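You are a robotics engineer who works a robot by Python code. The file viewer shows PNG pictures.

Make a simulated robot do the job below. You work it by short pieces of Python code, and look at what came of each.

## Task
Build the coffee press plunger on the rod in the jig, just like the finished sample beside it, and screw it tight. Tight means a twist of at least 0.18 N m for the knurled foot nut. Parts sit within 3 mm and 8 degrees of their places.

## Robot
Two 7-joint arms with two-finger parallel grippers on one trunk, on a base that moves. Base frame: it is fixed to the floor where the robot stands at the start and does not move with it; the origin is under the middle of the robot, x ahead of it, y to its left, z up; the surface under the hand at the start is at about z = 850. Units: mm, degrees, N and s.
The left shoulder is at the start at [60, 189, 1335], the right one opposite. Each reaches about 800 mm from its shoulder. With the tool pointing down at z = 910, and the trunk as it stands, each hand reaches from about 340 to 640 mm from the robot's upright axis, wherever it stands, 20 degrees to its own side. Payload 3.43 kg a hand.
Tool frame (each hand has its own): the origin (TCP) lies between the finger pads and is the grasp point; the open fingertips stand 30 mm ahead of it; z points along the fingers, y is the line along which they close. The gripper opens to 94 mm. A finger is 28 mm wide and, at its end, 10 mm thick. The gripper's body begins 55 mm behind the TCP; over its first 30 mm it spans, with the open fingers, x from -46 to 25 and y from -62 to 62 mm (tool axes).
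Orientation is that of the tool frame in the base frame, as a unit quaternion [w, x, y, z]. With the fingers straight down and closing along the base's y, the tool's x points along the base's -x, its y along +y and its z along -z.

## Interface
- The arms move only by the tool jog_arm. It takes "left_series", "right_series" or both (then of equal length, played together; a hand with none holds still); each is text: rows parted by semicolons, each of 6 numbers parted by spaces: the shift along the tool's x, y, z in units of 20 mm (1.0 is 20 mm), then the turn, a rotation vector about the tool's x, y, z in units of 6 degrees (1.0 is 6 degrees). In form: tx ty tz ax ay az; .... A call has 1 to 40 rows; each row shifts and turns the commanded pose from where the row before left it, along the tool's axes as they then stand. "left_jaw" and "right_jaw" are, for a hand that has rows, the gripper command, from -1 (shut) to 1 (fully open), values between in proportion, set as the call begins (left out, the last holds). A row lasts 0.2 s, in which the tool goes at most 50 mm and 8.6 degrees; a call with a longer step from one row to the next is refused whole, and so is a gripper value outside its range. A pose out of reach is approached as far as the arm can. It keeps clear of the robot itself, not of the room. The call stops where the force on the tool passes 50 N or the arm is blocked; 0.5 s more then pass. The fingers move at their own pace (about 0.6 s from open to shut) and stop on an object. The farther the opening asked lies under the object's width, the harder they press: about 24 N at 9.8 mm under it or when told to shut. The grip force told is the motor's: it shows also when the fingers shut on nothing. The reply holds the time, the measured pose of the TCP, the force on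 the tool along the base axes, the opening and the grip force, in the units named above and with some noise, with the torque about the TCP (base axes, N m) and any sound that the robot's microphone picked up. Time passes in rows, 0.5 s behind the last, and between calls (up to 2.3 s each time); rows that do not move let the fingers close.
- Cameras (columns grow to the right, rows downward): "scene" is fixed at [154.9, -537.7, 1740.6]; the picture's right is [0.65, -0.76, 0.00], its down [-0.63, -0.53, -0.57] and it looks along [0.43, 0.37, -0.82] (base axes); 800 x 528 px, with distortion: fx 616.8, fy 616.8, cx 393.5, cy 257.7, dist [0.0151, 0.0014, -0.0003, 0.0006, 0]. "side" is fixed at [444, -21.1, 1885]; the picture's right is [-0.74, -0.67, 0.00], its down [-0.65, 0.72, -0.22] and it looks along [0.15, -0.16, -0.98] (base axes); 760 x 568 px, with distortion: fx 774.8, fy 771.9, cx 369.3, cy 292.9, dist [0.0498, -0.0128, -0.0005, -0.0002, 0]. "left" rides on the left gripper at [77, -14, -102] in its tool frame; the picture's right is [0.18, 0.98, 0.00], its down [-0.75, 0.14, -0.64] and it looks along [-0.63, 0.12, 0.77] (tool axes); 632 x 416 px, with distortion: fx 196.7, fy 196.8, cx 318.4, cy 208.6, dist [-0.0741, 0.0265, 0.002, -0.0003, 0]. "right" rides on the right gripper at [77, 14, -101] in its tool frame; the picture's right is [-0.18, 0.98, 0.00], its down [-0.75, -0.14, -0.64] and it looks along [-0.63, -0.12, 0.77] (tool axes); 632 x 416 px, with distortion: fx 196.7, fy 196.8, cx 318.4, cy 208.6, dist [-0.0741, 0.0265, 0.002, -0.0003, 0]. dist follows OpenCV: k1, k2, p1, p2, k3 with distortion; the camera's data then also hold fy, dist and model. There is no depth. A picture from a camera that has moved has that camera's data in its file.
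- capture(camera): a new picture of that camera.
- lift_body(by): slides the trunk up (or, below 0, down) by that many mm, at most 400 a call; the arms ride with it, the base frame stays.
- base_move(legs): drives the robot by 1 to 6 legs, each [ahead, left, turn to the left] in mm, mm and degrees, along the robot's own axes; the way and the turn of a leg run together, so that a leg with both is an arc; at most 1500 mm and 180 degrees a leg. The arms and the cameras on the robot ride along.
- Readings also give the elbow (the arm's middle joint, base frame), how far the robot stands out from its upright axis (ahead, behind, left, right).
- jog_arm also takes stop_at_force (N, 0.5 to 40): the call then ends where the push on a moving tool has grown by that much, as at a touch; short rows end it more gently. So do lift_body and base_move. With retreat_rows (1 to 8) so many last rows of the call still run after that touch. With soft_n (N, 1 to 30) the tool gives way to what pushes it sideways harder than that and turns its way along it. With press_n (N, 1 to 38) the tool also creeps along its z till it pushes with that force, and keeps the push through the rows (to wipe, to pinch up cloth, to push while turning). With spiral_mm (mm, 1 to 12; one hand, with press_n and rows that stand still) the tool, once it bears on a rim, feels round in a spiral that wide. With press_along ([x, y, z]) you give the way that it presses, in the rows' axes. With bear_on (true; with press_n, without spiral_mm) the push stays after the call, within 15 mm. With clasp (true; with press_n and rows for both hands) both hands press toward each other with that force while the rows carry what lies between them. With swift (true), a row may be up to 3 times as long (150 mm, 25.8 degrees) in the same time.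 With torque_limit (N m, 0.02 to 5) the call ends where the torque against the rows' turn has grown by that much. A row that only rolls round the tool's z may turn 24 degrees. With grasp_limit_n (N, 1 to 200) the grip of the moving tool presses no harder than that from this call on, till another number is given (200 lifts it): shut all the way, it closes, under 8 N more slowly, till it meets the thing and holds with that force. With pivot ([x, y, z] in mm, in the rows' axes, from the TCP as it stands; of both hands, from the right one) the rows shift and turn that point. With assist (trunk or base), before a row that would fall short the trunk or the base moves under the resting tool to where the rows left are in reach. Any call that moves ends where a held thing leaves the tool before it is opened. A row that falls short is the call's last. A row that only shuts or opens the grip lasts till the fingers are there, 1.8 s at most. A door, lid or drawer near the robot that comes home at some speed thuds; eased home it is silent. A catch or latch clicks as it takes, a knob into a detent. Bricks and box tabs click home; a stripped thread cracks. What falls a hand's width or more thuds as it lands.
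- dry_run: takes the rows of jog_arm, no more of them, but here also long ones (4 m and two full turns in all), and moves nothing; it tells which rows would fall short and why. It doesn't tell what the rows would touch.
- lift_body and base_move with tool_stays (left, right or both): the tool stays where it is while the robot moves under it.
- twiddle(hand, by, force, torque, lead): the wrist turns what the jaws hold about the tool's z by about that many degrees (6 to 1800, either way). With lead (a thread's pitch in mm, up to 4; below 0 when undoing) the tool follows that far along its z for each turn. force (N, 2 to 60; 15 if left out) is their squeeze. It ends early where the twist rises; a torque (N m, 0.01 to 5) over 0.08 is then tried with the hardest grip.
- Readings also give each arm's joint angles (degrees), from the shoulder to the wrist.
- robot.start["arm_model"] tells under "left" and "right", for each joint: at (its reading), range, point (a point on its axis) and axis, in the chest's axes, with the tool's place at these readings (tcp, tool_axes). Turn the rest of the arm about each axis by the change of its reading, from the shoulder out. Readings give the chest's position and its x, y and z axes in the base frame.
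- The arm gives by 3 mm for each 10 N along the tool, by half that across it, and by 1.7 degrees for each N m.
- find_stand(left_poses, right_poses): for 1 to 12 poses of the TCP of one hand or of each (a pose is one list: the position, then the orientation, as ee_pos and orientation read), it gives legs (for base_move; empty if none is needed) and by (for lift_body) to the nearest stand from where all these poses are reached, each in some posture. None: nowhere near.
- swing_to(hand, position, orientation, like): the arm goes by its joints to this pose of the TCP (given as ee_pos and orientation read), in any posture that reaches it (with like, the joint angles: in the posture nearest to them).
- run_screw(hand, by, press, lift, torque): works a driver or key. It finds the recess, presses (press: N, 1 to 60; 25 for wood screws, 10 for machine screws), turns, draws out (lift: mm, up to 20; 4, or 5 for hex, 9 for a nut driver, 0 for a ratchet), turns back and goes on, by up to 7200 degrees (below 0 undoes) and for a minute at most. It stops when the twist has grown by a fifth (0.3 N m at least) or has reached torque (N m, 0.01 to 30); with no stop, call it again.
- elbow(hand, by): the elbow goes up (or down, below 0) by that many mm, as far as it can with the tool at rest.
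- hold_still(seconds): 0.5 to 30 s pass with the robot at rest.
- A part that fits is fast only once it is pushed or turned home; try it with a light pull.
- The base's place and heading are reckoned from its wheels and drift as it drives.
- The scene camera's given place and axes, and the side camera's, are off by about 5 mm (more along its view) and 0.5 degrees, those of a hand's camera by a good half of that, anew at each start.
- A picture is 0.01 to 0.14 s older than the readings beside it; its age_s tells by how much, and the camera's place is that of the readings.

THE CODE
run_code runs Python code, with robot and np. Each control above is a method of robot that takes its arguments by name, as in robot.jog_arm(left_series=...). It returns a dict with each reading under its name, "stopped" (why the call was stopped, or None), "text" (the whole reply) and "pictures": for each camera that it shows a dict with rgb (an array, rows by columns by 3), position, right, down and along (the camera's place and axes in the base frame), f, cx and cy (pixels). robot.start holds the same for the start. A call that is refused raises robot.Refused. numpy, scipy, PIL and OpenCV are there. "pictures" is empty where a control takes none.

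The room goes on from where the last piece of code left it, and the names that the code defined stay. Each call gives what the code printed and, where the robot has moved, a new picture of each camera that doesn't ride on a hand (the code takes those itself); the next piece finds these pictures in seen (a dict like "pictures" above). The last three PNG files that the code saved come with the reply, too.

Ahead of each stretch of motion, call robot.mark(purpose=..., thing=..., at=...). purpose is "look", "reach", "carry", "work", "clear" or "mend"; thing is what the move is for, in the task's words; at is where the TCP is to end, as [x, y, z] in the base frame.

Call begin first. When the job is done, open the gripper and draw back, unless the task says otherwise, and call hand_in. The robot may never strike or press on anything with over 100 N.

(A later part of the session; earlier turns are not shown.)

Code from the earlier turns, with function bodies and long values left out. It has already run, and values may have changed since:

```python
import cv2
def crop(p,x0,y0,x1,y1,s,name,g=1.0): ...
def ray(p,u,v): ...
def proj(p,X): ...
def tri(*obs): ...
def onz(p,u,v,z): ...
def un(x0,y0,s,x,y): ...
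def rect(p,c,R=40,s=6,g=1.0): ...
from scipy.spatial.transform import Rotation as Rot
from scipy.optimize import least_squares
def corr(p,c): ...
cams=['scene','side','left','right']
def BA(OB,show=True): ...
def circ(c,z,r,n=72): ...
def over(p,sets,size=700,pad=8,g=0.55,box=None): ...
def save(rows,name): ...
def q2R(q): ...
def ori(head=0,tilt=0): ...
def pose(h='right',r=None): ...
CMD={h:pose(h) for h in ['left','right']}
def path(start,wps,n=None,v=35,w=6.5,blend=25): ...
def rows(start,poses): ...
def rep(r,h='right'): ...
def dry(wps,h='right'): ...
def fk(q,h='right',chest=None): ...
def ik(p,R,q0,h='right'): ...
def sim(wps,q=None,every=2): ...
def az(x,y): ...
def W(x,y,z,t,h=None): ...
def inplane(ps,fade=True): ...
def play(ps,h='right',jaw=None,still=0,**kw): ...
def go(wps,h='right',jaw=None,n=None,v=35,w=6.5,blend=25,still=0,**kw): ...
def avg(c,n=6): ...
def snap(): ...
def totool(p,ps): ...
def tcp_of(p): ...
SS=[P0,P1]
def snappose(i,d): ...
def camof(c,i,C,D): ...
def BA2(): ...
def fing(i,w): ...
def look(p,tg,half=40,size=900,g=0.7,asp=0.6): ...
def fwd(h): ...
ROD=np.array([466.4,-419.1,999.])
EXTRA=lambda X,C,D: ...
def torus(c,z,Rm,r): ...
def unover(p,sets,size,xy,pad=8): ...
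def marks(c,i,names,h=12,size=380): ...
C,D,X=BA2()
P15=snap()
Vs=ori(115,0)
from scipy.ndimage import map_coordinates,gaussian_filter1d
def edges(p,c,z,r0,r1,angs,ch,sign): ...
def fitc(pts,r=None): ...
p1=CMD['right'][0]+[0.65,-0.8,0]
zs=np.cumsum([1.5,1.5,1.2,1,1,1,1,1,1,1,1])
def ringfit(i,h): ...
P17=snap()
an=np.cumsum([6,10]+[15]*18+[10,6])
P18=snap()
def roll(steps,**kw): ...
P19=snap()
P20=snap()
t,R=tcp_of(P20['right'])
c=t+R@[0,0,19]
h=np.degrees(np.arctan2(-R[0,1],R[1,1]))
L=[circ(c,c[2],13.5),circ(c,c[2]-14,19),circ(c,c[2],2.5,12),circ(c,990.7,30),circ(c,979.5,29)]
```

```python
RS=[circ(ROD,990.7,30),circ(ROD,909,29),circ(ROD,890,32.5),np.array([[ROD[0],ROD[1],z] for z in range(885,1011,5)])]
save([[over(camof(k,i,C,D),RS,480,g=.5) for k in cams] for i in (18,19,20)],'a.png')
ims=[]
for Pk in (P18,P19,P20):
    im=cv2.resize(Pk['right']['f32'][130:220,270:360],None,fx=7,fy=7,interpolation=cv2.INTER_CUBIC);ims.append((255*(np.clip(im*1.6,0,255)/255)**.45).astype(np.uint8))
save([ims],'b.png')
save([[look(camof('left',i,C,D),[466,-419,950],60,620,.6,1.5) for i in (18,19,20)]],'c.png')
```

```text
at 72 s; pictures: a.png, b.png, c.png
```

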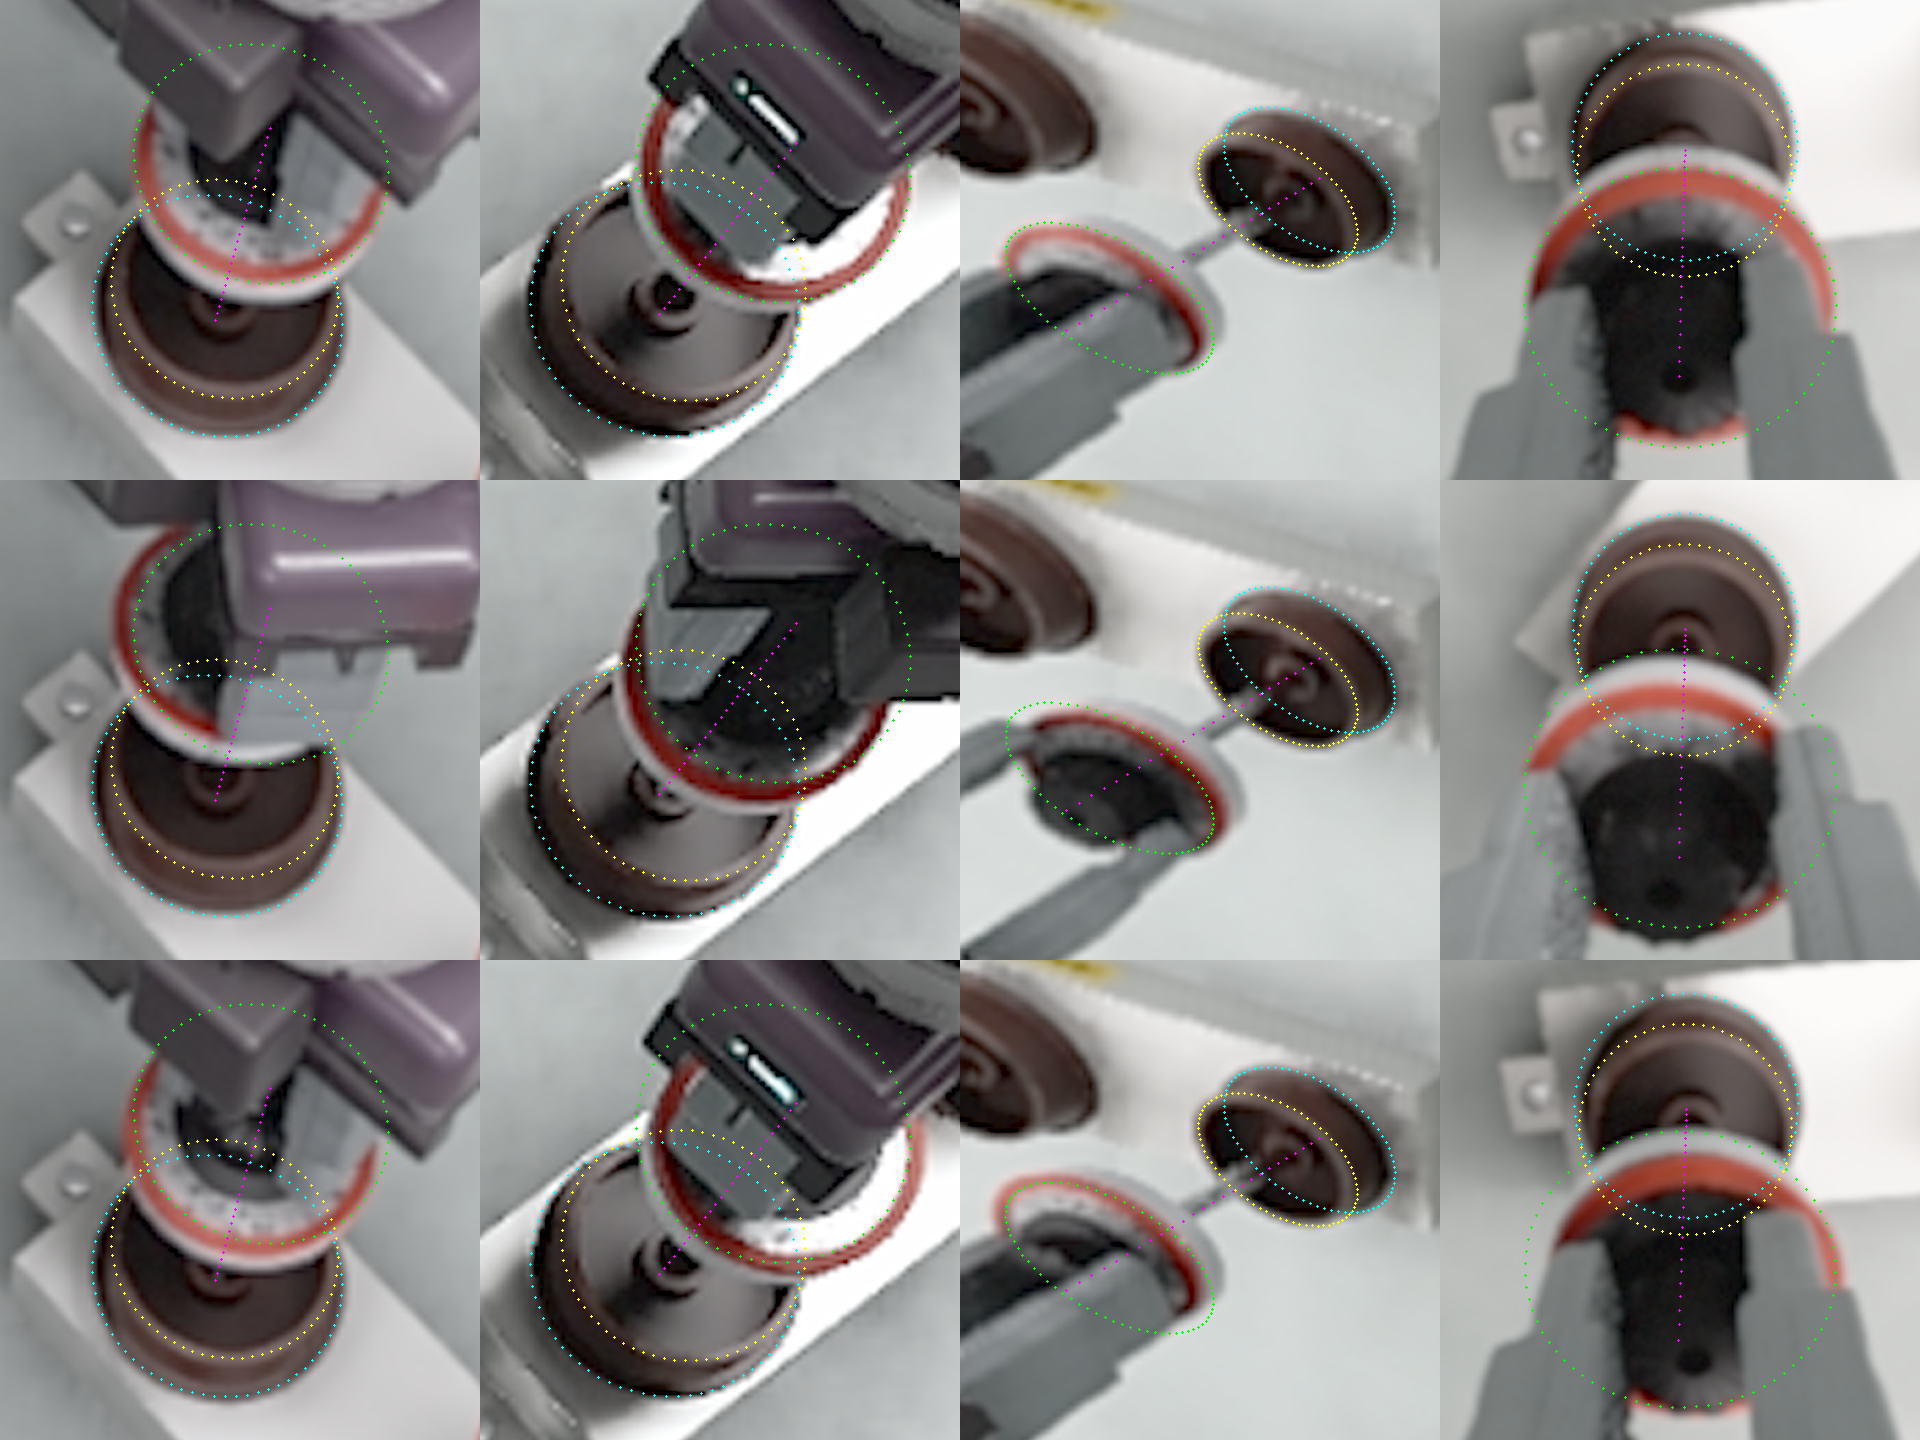

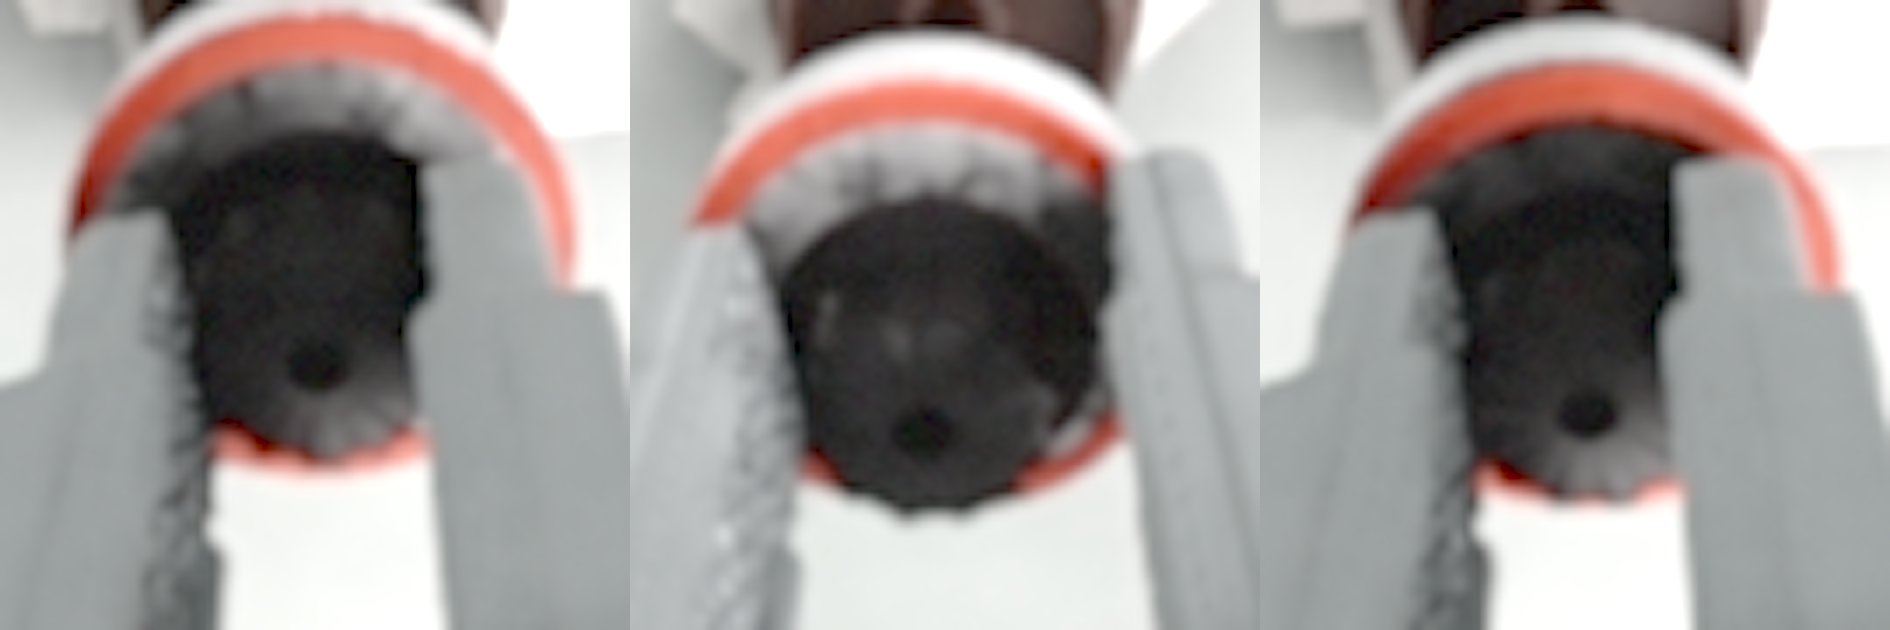

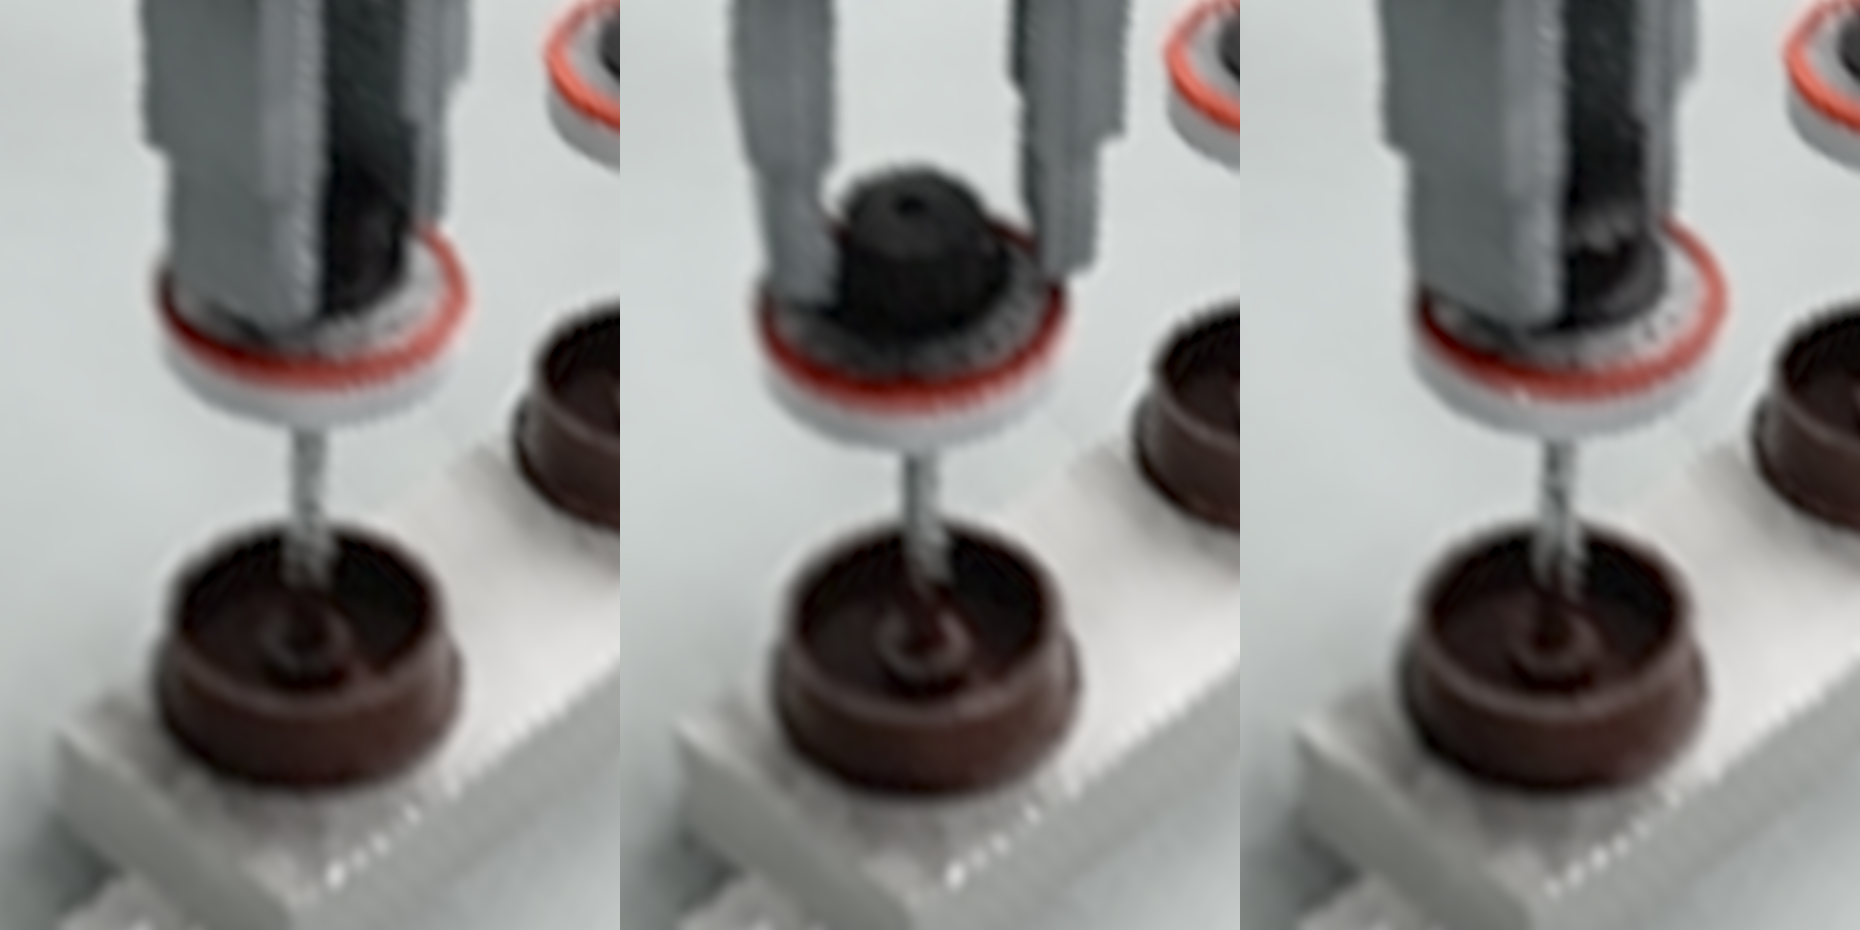

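```python
PIV=np.array([ROD[0],ROD[1],870.])
def rodR(dx,dy):
    a=np.array([dx,dy,122.]);a/=np.linalg.norm(a);v=np.cross([0,0,1.],a)
    return Rot.from_rotvec(v).as_matrix()
def onrod(pts,dx,dy): return PIV+(pts-PIV)@rodR(dx,dy).T
def fitlean(i,k,x0,angs):
    p=camof(k,i,C,D);f=p['f32'];red=(f[...,0]-f[...,1])/(f[...,0]+25);x=np.array(x0,float)
    for it in range(4):
        rs=np.arange(23,33,.1);E=[];A=[]
        for a in np.radians(angs):
            uv=proj(p,onrod(np.stack([ROD[0]+rs*np.cos(a),ROD[1]+rs*np.sin(a),np.full(len(rs),991.)],1),*x))
            v=map_coordinates(red,[uv[:,1],uv[:,0]],order=1)
            if v.max()<.35: continue
            w=(v>v.max()*.55)*1.
            if w.sum()<30: continue
            E.append((rs*w).sum()/w.sum()-27.9);A.append([np.cos(a),np.sin(a)])
        s=least_squares(lambda d:np.array(A)@d-np.array(E),[0,0],loss='soft_l1',f_scale=.2);x+=s.x
    return x,len(E)
def head(i):
    R=tcp_of(SS[i]['right'])[1];return np.degrees(np.arctan2(-R[0,1],R[1,1]))
HO={17:un(280,145,14,497,524),18:un(280,145,14,496,525),19:un(270,130,7,294,432),20:un(270,130,7,328,414)}
def nutz(i,x,uv):
    o,d=ray(camof('right',i,C,D),*uv);a=rodR(*x)[:,2]
    s=np.linalg.lstsq(np.stack([a,-d],1),o-PIV,rcond=None)[0];n=PIV+a*s[0]
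    t,R=tcp_of(SS[i]['right'])
    return (870+s[0]).round(1),(R.T@(n-t)).round(1),np.linalg.norm(n-o-d*s[1]).round(1)
out=[]
for i,x0 in [(17,(0,0)),(18,(0,0)),(19,(-3,5)),(20,(-4,-1))]:
    xr=fitlean(i,'right',x0,head(i)+180+np.arange(-70,60,3))
    print(i,'right',xr,'scene',fitlean(i,'scene',x0,np.arange(0,360,4)),'side',fitlean(i,'side',x0,np.arange(0,360,4)),nutz(i,xr[0],HO[i]))
    z=nutz(i,xr[0],HO[i])[0]
    out.append(over(camof('right',i,C,D),[onrod(s,*xr[0]) for s in [circ(ROD,991,27.9),circ(ROD,z,13.5),circ(ROD,z-14,19)]],900,g=.35))
save([out[2:]],'a.png')
crop(P20['scene'],445,365,510,430,14,'b.png',0.5)
```

```text
17 right (array([-1.06054894, -0.09427641]), 44) scene (array([ 0.57640612, -0.25782369]), 48) side (array([-0.23057681, -1.04532928]), 47) (np.float64(1012.3), array([-0.6,  0.4, 18.9]), np.float64(0.6))
18 right (array([-0.51053904, -0.17516677]), 44) scene (array([0.24007536, 0.05282876]), 48) side (array([-0.45968411, -0.69877133]), 53) (np.float64(1010.2), array([-1.4, -0.1, 20.2]), np.float64(0.3))
19 right (array([-1.11241621,  6.41711523]), 36) scene (array([0.18953269, 5.99395674]), 35) side (array([-0.53740806,  5.57487409]), 44) (np.float64(1011.3), array([-7.5, -4.5, 18.2]), np.float64(0.4))
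20 right (array([-5.37238531, -1.24053335]), 35) scene (array([-3.75212886,  0.08737174]), 52) side (array([-4.3625343 , -0.30406364]), 59) (np.float64(1008.8), array([-6.8, -0. , 19.3]), np.float64(0.3))
at 72 s; pictures: a.png, b.png
```

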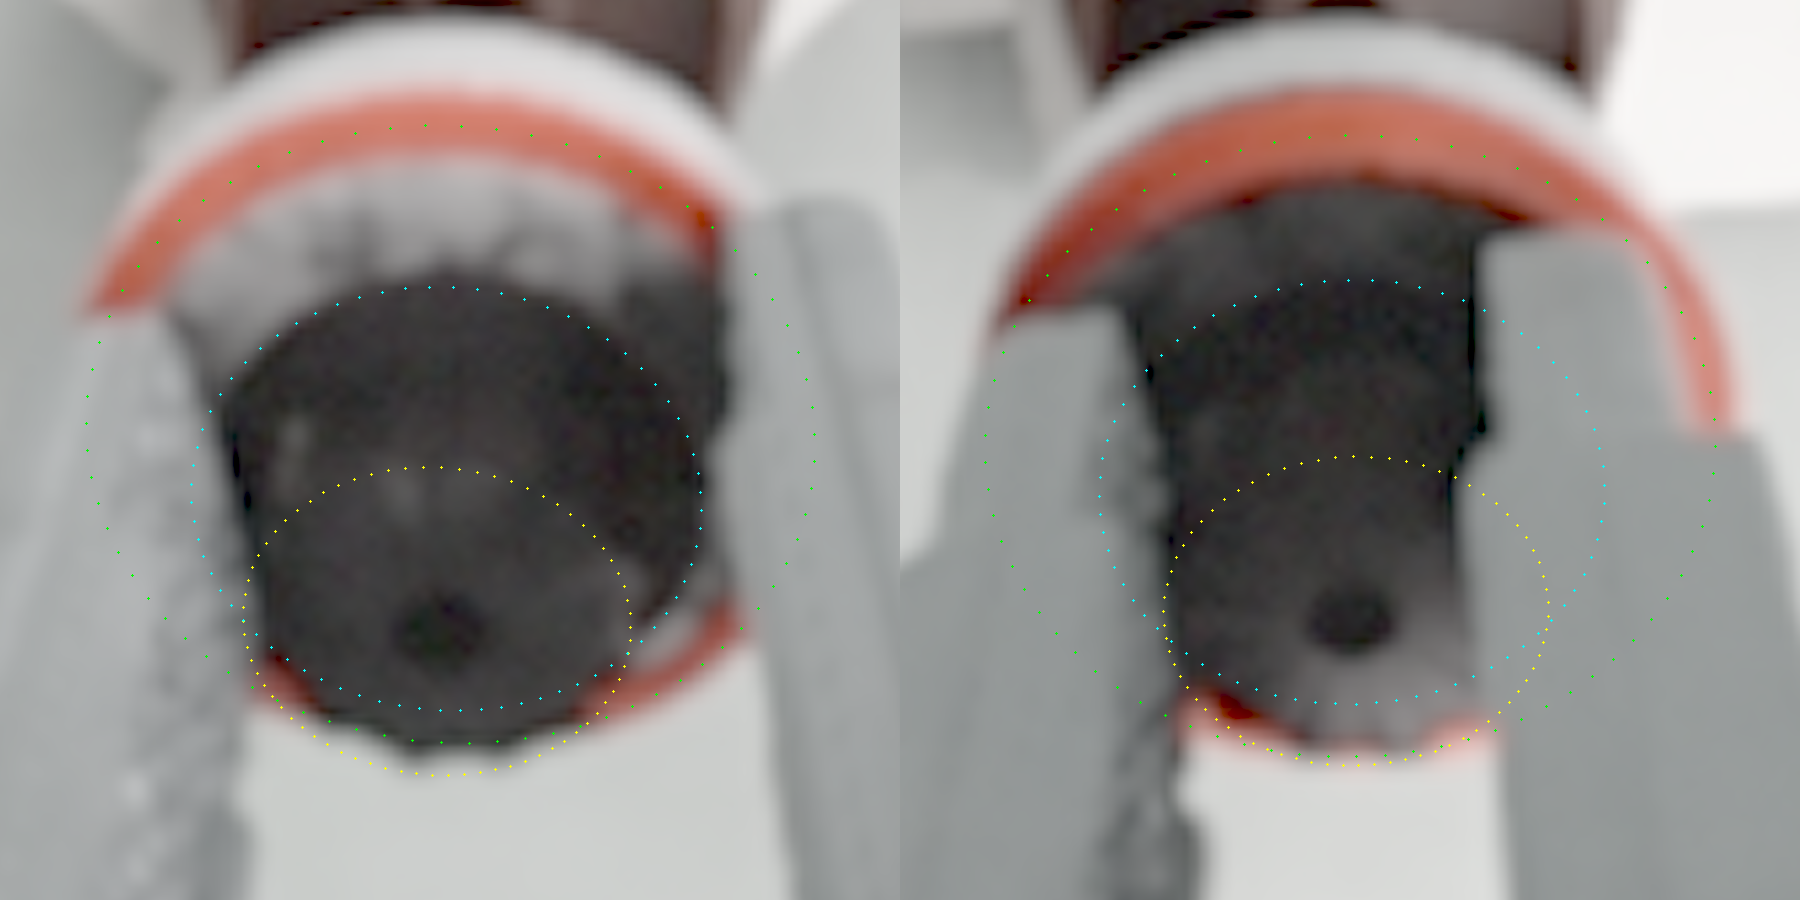

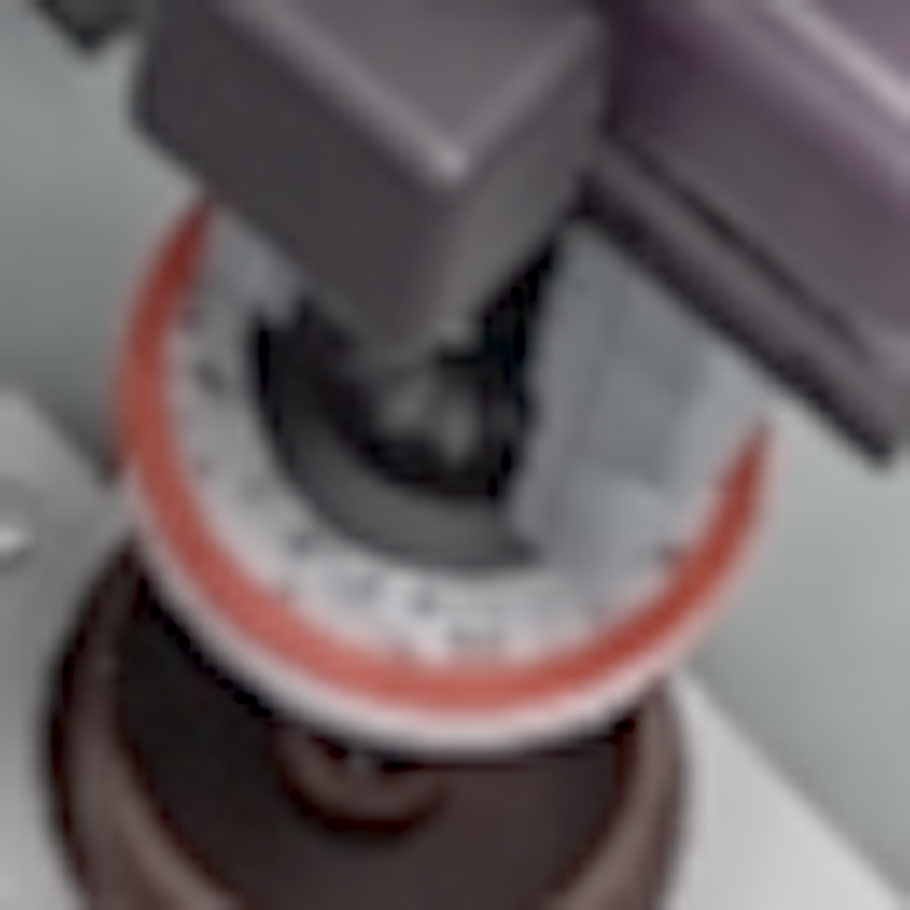

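```python
pc,Rc=CMD['right'];hc=np.degrees(np.arctan2(-Rc[0,1],Rc[1,1]));Rc=ori(hc,0);CMD['right']=(pc,Rc);print(pc,hc)
robot.mark(purpose='mend',thing='knurled foot nut',at=[466.4,-419.6,1031.5])
play([(pc+[2.4,0,0.6],Rc),(pc+[4.8,0.1,1.0],Rc)])
play([CMD['right']],jaw=50)
an=np.cumsum([2,7,8]+[22]*7+[12,5]);pe=pc+[-0.4,0.6,3.0]
ps=[(pc+[3.5,.2,2.2],ori(hc+an[0],0)),(pc+[1,.5,3],ori(hc+an[1],0))]+[(pe,ori(hc+a,0)) for a in an[2:]]
play(ps)
P21=snap();SS.append(P21);i=21;t,R=tcp_of(P21['right']);print(t,head(i))
xr=fitlean(i,'right',(0,0),head(i)+180+np.arange(-70,60,3));print(xr,fitlean(i,'scene',(0,0),np.arange(0,360,4)),fitlean(i,'side',(0,0),np.arange(0,360,4)))
c=t+R@[0,0,t[2]-1009.5]
L=[circ(c,c[2],13.5),circ(c,c[2]-14,19),circ(c,c[2],2.5,12),circ(c,990.7,30)]
save([[over(camof(k,i,C,D),L,480) for k in cams]],'a.png')
crop(P21['right'],270,120,360,220,10,'b.png',0.6)
save([[look(camof('left',i,C,D),[466,-419,995],45,800,.6,.9),look(camof('left',i,C,D),[447,-528,995],45,800,.6,.9)]],'c.png')
```

```text
[ 467.1 -420.9 1028.4] 174.95629825896356
t 72.7 stop None pos [ 469.8 -419.5 1029.1] err [-2.1  1.3 -0.3] rot err [-0.34  0.13 -0.  ] F [-1.5, -0.9, -1.7] M [-0.1, 0.22, 0.01] w 25.0 gf 23.8
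  > right joints allow a turn about the tool's z of: [10.0, -320.0]
q [29.1, 45.0, 39.4, 57.4, -0.7, 38.1, 156.4] chest [1.8, -1.8, 1333.3]
t 73.3 stop None pos [ 472.2 -418.  1030. ] err [0.3 2.8 0.6] rot err [ 0.11 -0.01  0.11] F [1.0, 0.6, -0.4] M [-0.03, 0.01, 0.01] w 50.1 gf 0.0
  > right joints allow a turn about the tool's z of: [10.0, -320.0]
q [29.2, 45.0, 39.3, 57.4, 0.1, 38.2, 155.6] chest [2.2, -1.5, 1333.4]
t 76.1 stop None pos [ 465.5 -419.2 1031.4] err [-1.2  1.1  0. ] rot err [-0.11 -0.23  0.37] F [0.1, 0.3, -0.4] M [0.02, 0.02, -0.03] w 50.1 gf 0.1
  > right joints allow a turn about the tool's z of: [200.0, -140.0]
q [29.6, 44.0, 38.7, 60.3, 0.1, 36.5, -32.9] chest [2.0, -1.6, 1333.3]
[ 465.21955861 -419.09898488 1031.93964716] 3.2625970999669978
(array([-0.21607651, -0.96152332]), 44) (array([0.57531697, 0.04409748]), 36) (array([-0.36445646, -0.40167329]), 33)
at 76 s; pictures: scene, side, a.png, b.png, c.png
```

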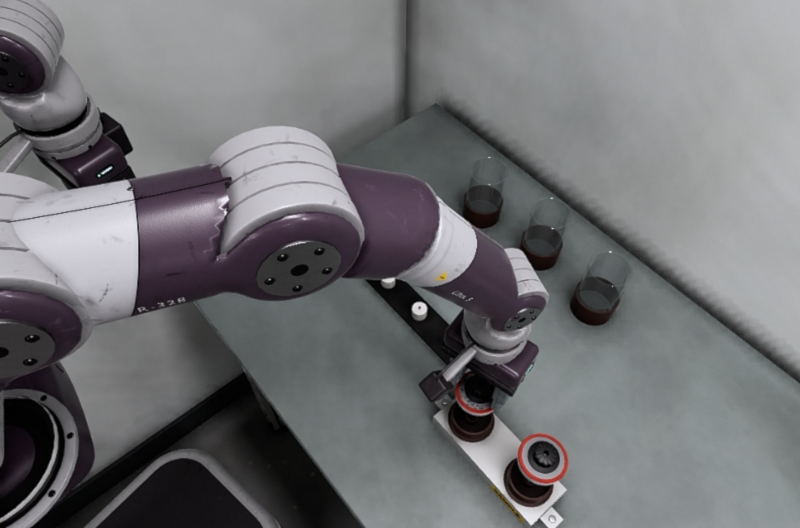

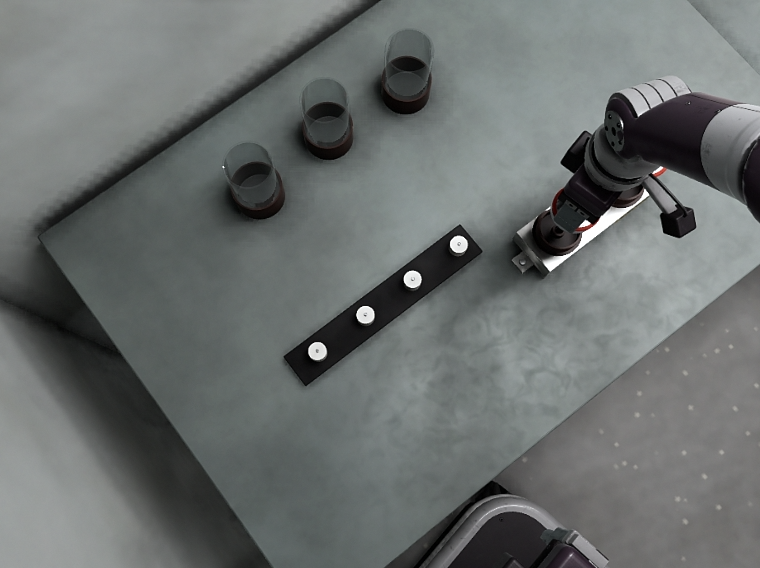

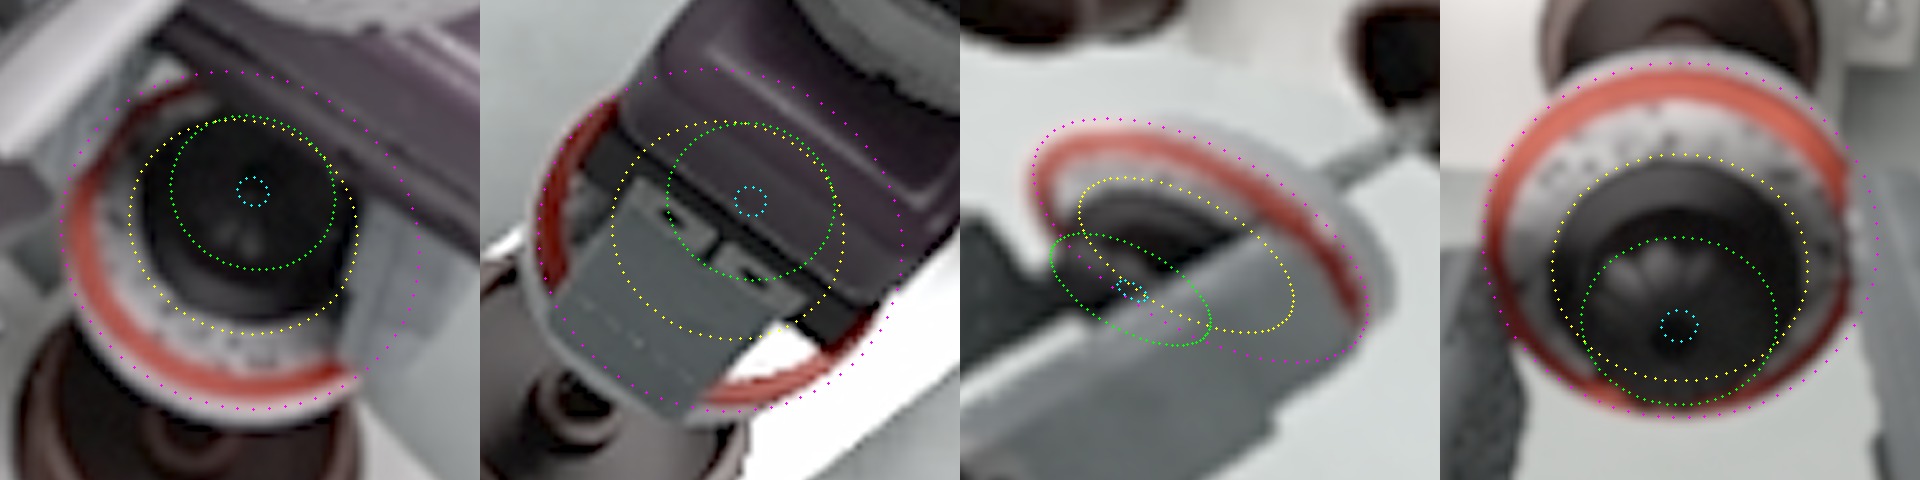

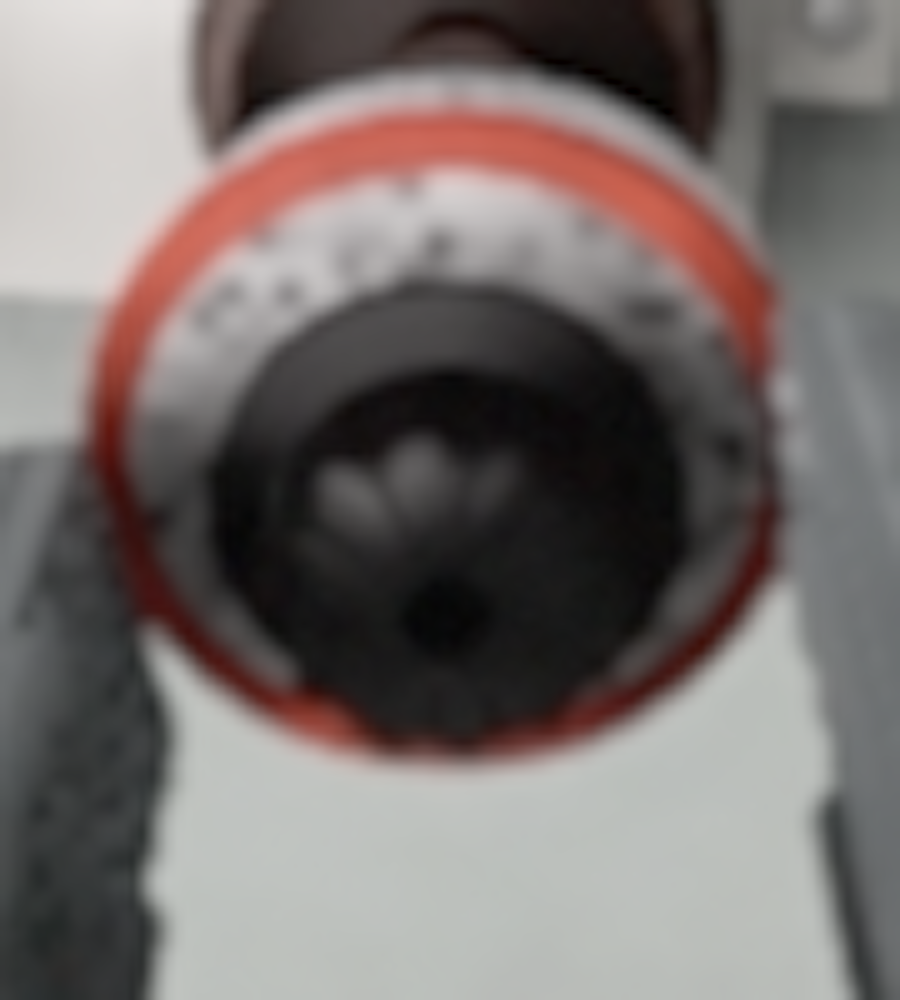

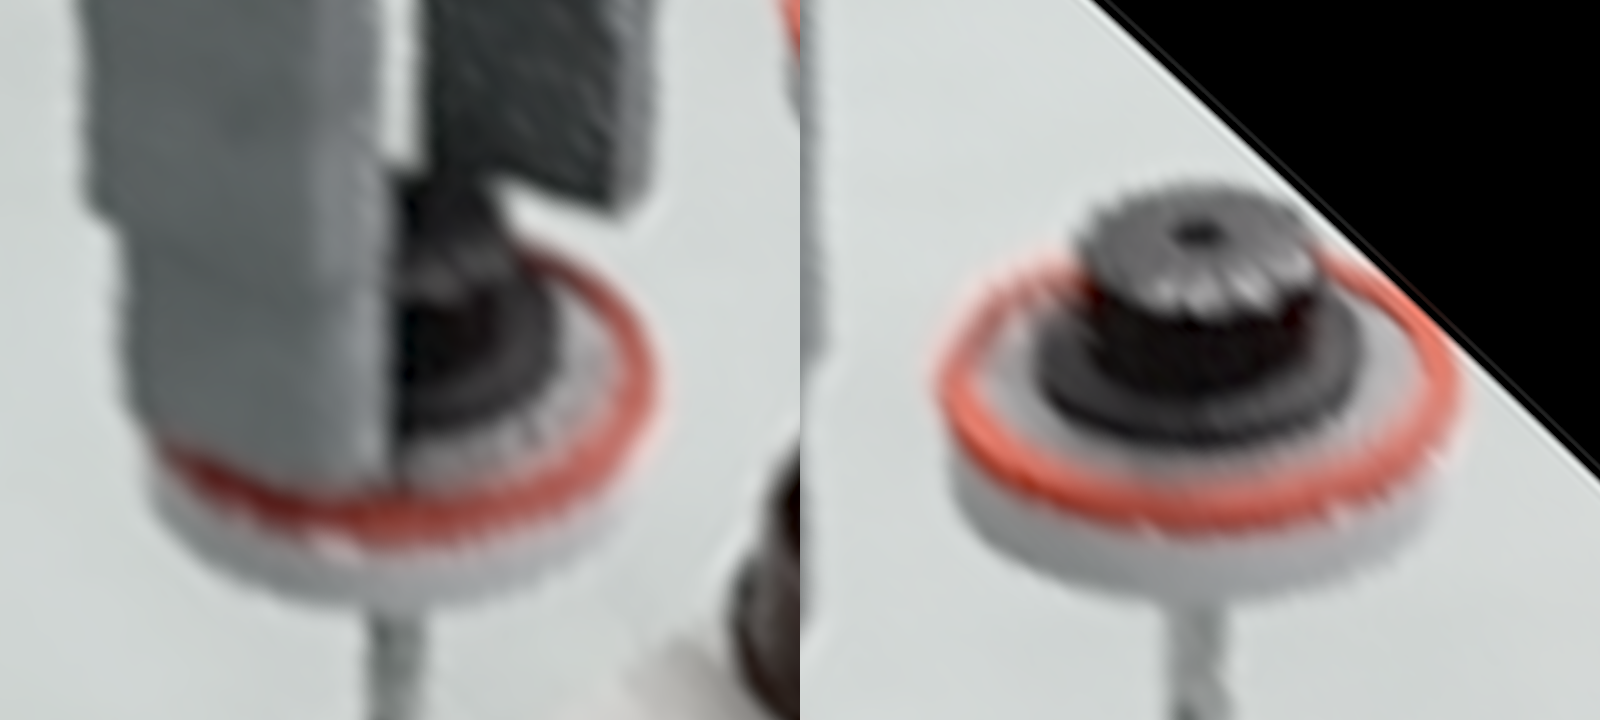

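```python
print(nutz(21,xr[0],un(270,120,10,446,615)))
pc,Rc=CMD['right']
robot.mark(purpose='work',thing='knurled foot nut',at=[466.4,-419.6,1030.5])
r=play([(pc+[0.9,-0.5,0],Rc)],jaw=0,grasp_limit_n=200,still=3)
def screw(steps,lead=2.0,**kw):
    p,R=CMD['right'];return play([(p-[0,0,a/360*lead],R@Rot.from_euler('z',a,degrees=True).as_matrix()) for a in np.cumsum(steps)],**kw)
r=screw([3,6]+[8]*22+[5,3],torque_limit=0.12)
def state():
    Pk=snap();SS.append(Pk);i=len(SS)-1;t,R=tcp_of(Pk['right']);print(i,t,head(i))
    xr=fitlean(i,'right',(0,0),head(i)+180+np.arange(-70,60,3));print(xr,fitlean(i,'scene',(0,0),np.arange(0,360,4)),fitlean(i,'side',(0,0),np.arange(0,360,4)))
    c=t+R@[0,0,t[2]-1009.5]
    L=[circ(c,c[2],13.5),circ(c,c[2]-14,19),circ(c,c[2],2.5,12),circ(c,990.7,30)]
    save([[over(camof(k,i,C,D),L,480) for k in cams]],'a.png')
    crop(Pk['right'],270,120,360,220,10,'b.png',0.5)
    return xr
xr=state()
```

```text
(np.float64(1011.1), array([-0.8, -1.2, 20.9]), np.float64(0.3))
t 76.9 stop None pos [ 465.7 -419.1 1032.6] err [-1.9  1.7  1.2] rot err [ 0.   -0.11  0.14] F [0.4, -1.0, 0.9] M [-0.05, -0.03, -0.01] w 25.2 gf 24.3
  > right joints allow a turn about the tool's z of: [200.0, -140.0]
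q [29.6, 44.4, 38.3, 59.9, 0.2, 37.1, -32.8] chest [2.0, -1.7, 1333.3]
t 82.5 stop None pos [ 465.4 -418.6 1032.2] err [-2.2  2.2  1.9] rot err [-0.34  0.03  0.06] F [0.1, 0.0, 1.2] M [0.0, 0.07, 0.01] w 24.6 gf 23.7
  > right joints allow a turn about the tool's z of: [10.0, -330.0]
q [29.4, 43.8, 40.2, 58.3, -0.4, 37.4, 160.9] chest [1.8, -1.4, 1333.7]
22 [ 466.36952974 -420.15414635 1032.18553953] 170.01414747879915
(array([-0.57516297, -1.05937914]), 44) (array([1.68498918, 0.30754917]), 47) (array([ 0.85722786, -0.35134052]), 56)
at 82 s; pictures: scene, side, a.png, b.png
```

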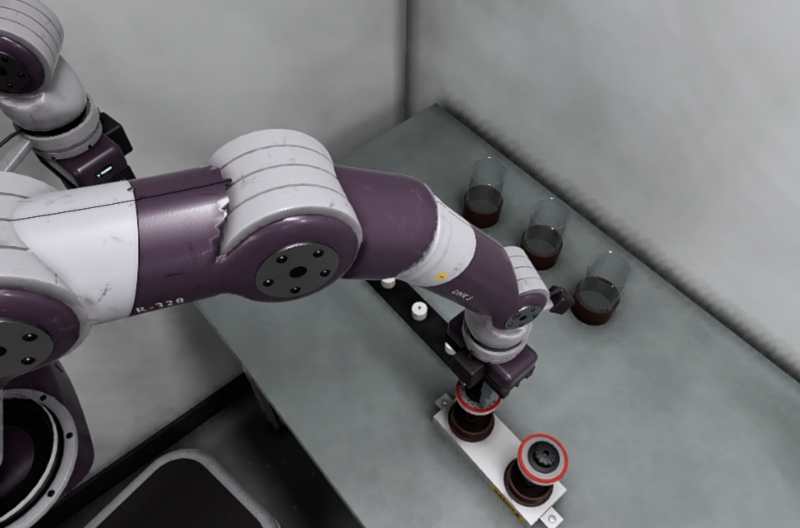

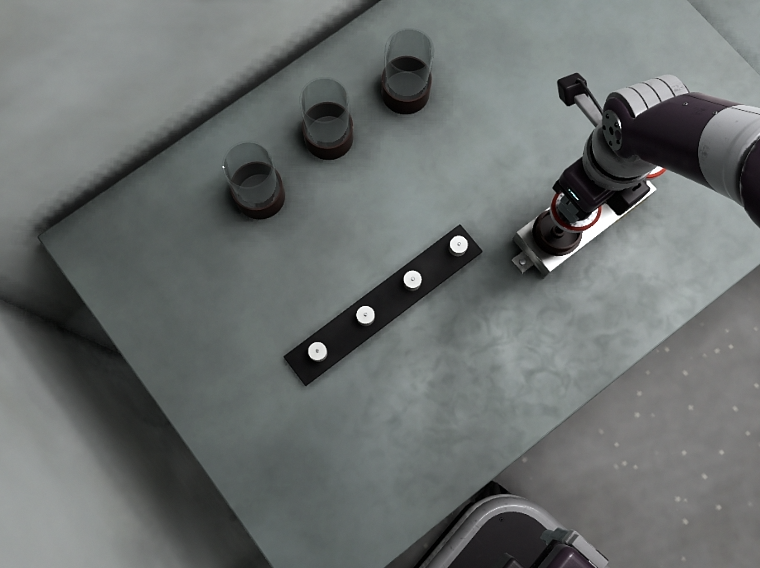

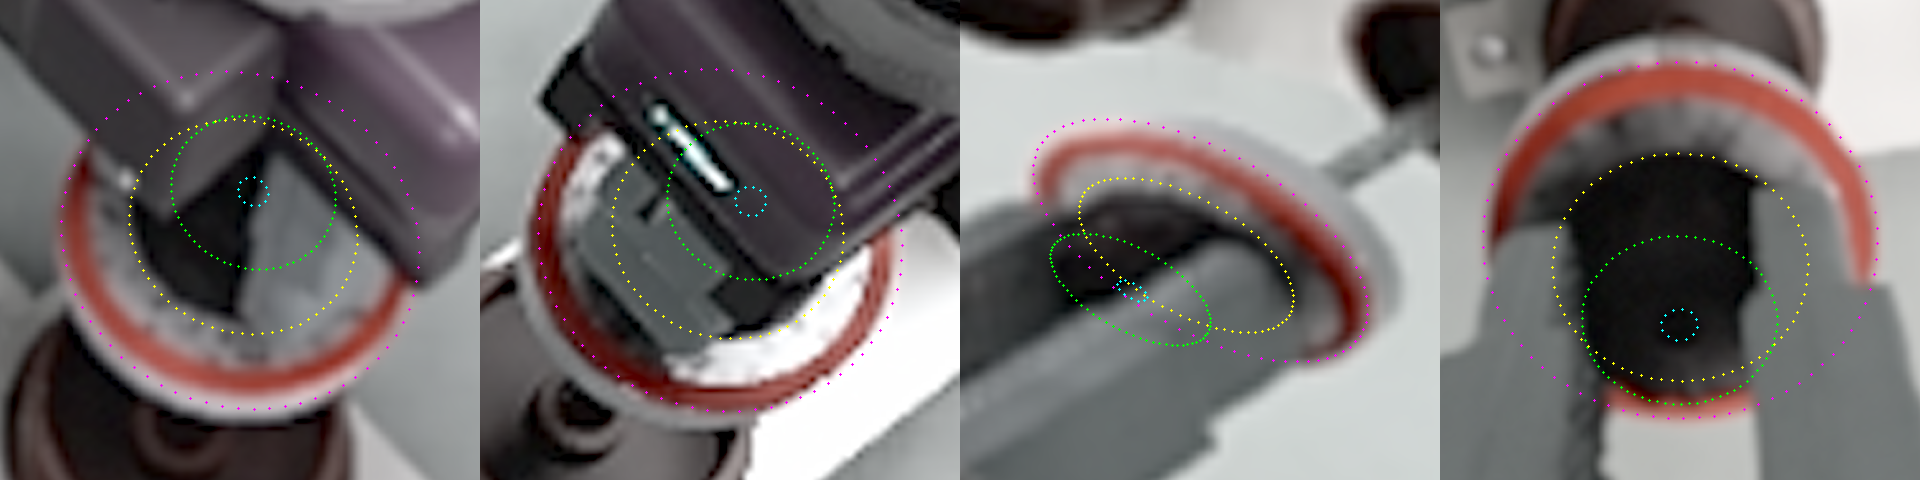

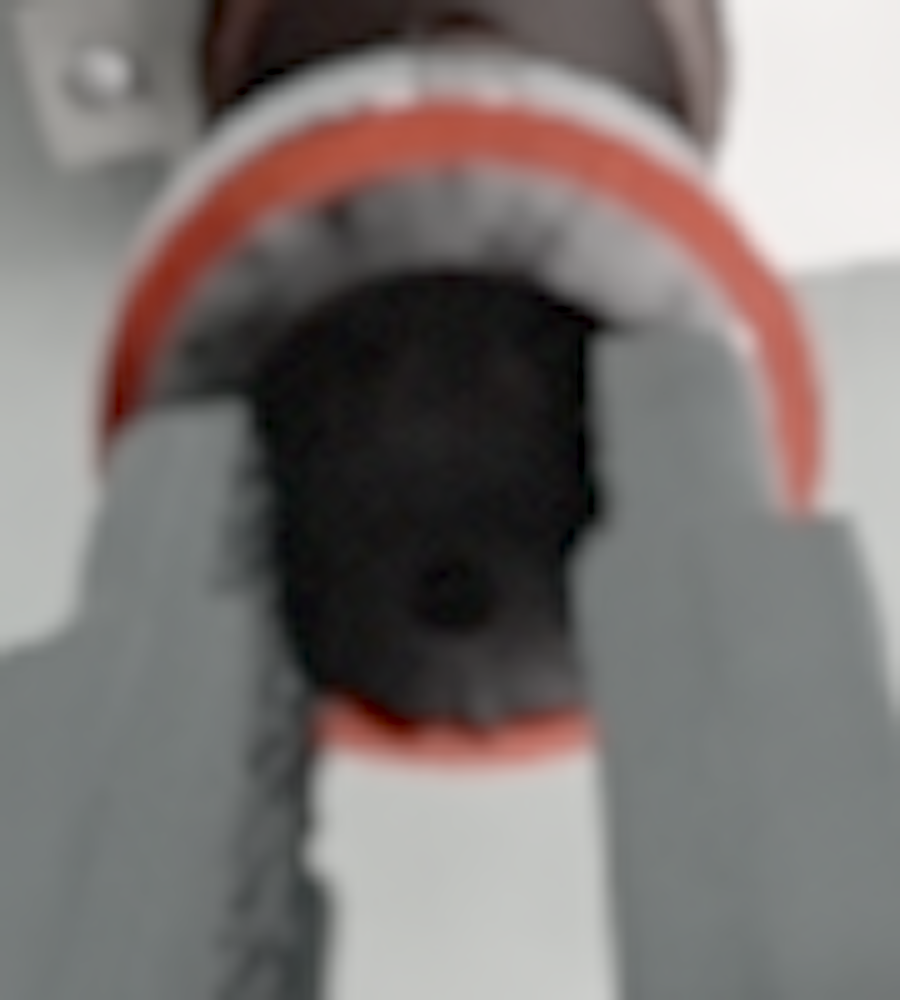

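```python
print(nutz(22,xr[0],un(270,120,10,454,597)))
def windback(steps):
    play([CMD['right']],jaw=46)
    r=roll(steps)
    Pk=snap();SS.append(Pk);i=len(SS)-1;t,R=tcp_of(Pk['right'])
    x=fitlean(i,'right',(0,0),head(i)+180+np.arange(-70,60,3))[0];off=ROD[:2]+x*1.1-t[:2];print('lean',x,'offset',off)
    crop(Pk['right'],270,120,360,220,10,'c.png',0.5)
    return np.linalg.norm(off)<2.2 and np.linalg.norm(r['right_force'])<2
if windback([-8,-16]+[-23]*12+[-14,-6]):
    play([CMD['right']],jaw=0,still=2)
    r=screw([4,8]+[11]*27+[7,4],lead=1.5,torque_limit=0.12)
    xr=state()
```

```text
(np.float64(1009.4), array([-0.6,  0.2, 22.8]), np.float64(0.4))
t 83.2 stop None pos [ 466.  -418.7 1030.4] err [-1.6  2.1  0.1] rot err [-0.23  0.02  0.06] F [0.4, -0.4, 0.2] M [0.0, -0.04, 0.0] w 45.7 gf 0.1
  > right joints allow a turn about the tool's z of: [10.0, -330.0]
q [29.4, 43.9, 40.1, 58.2, -0.4, 37.6, 160.8] chest [2.2, -1.7, 1333.7]
t 86.8 stop None pos [ 468.4 -419.5 1031.5] err [0.8 1.3 1.2] rot err [0.04 0.36 0.35] F [0.3, 0.0, -0.4] M [-0.01, -0.01, -0.04] w 45.7 gf 0.1
  > right joints allow a turn about the tool's z of: [330.0, -10.0]
q [29.5, 45.5, 36.8, 60.4, -0.3, 37.4, -159.5] chest [2.1, -1.6, 1333.7]
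lean [-1.96137945  0.19054224] offset [-2.64755042  0.73648292]
at 87 s; pictures: scene, side, c.png
```

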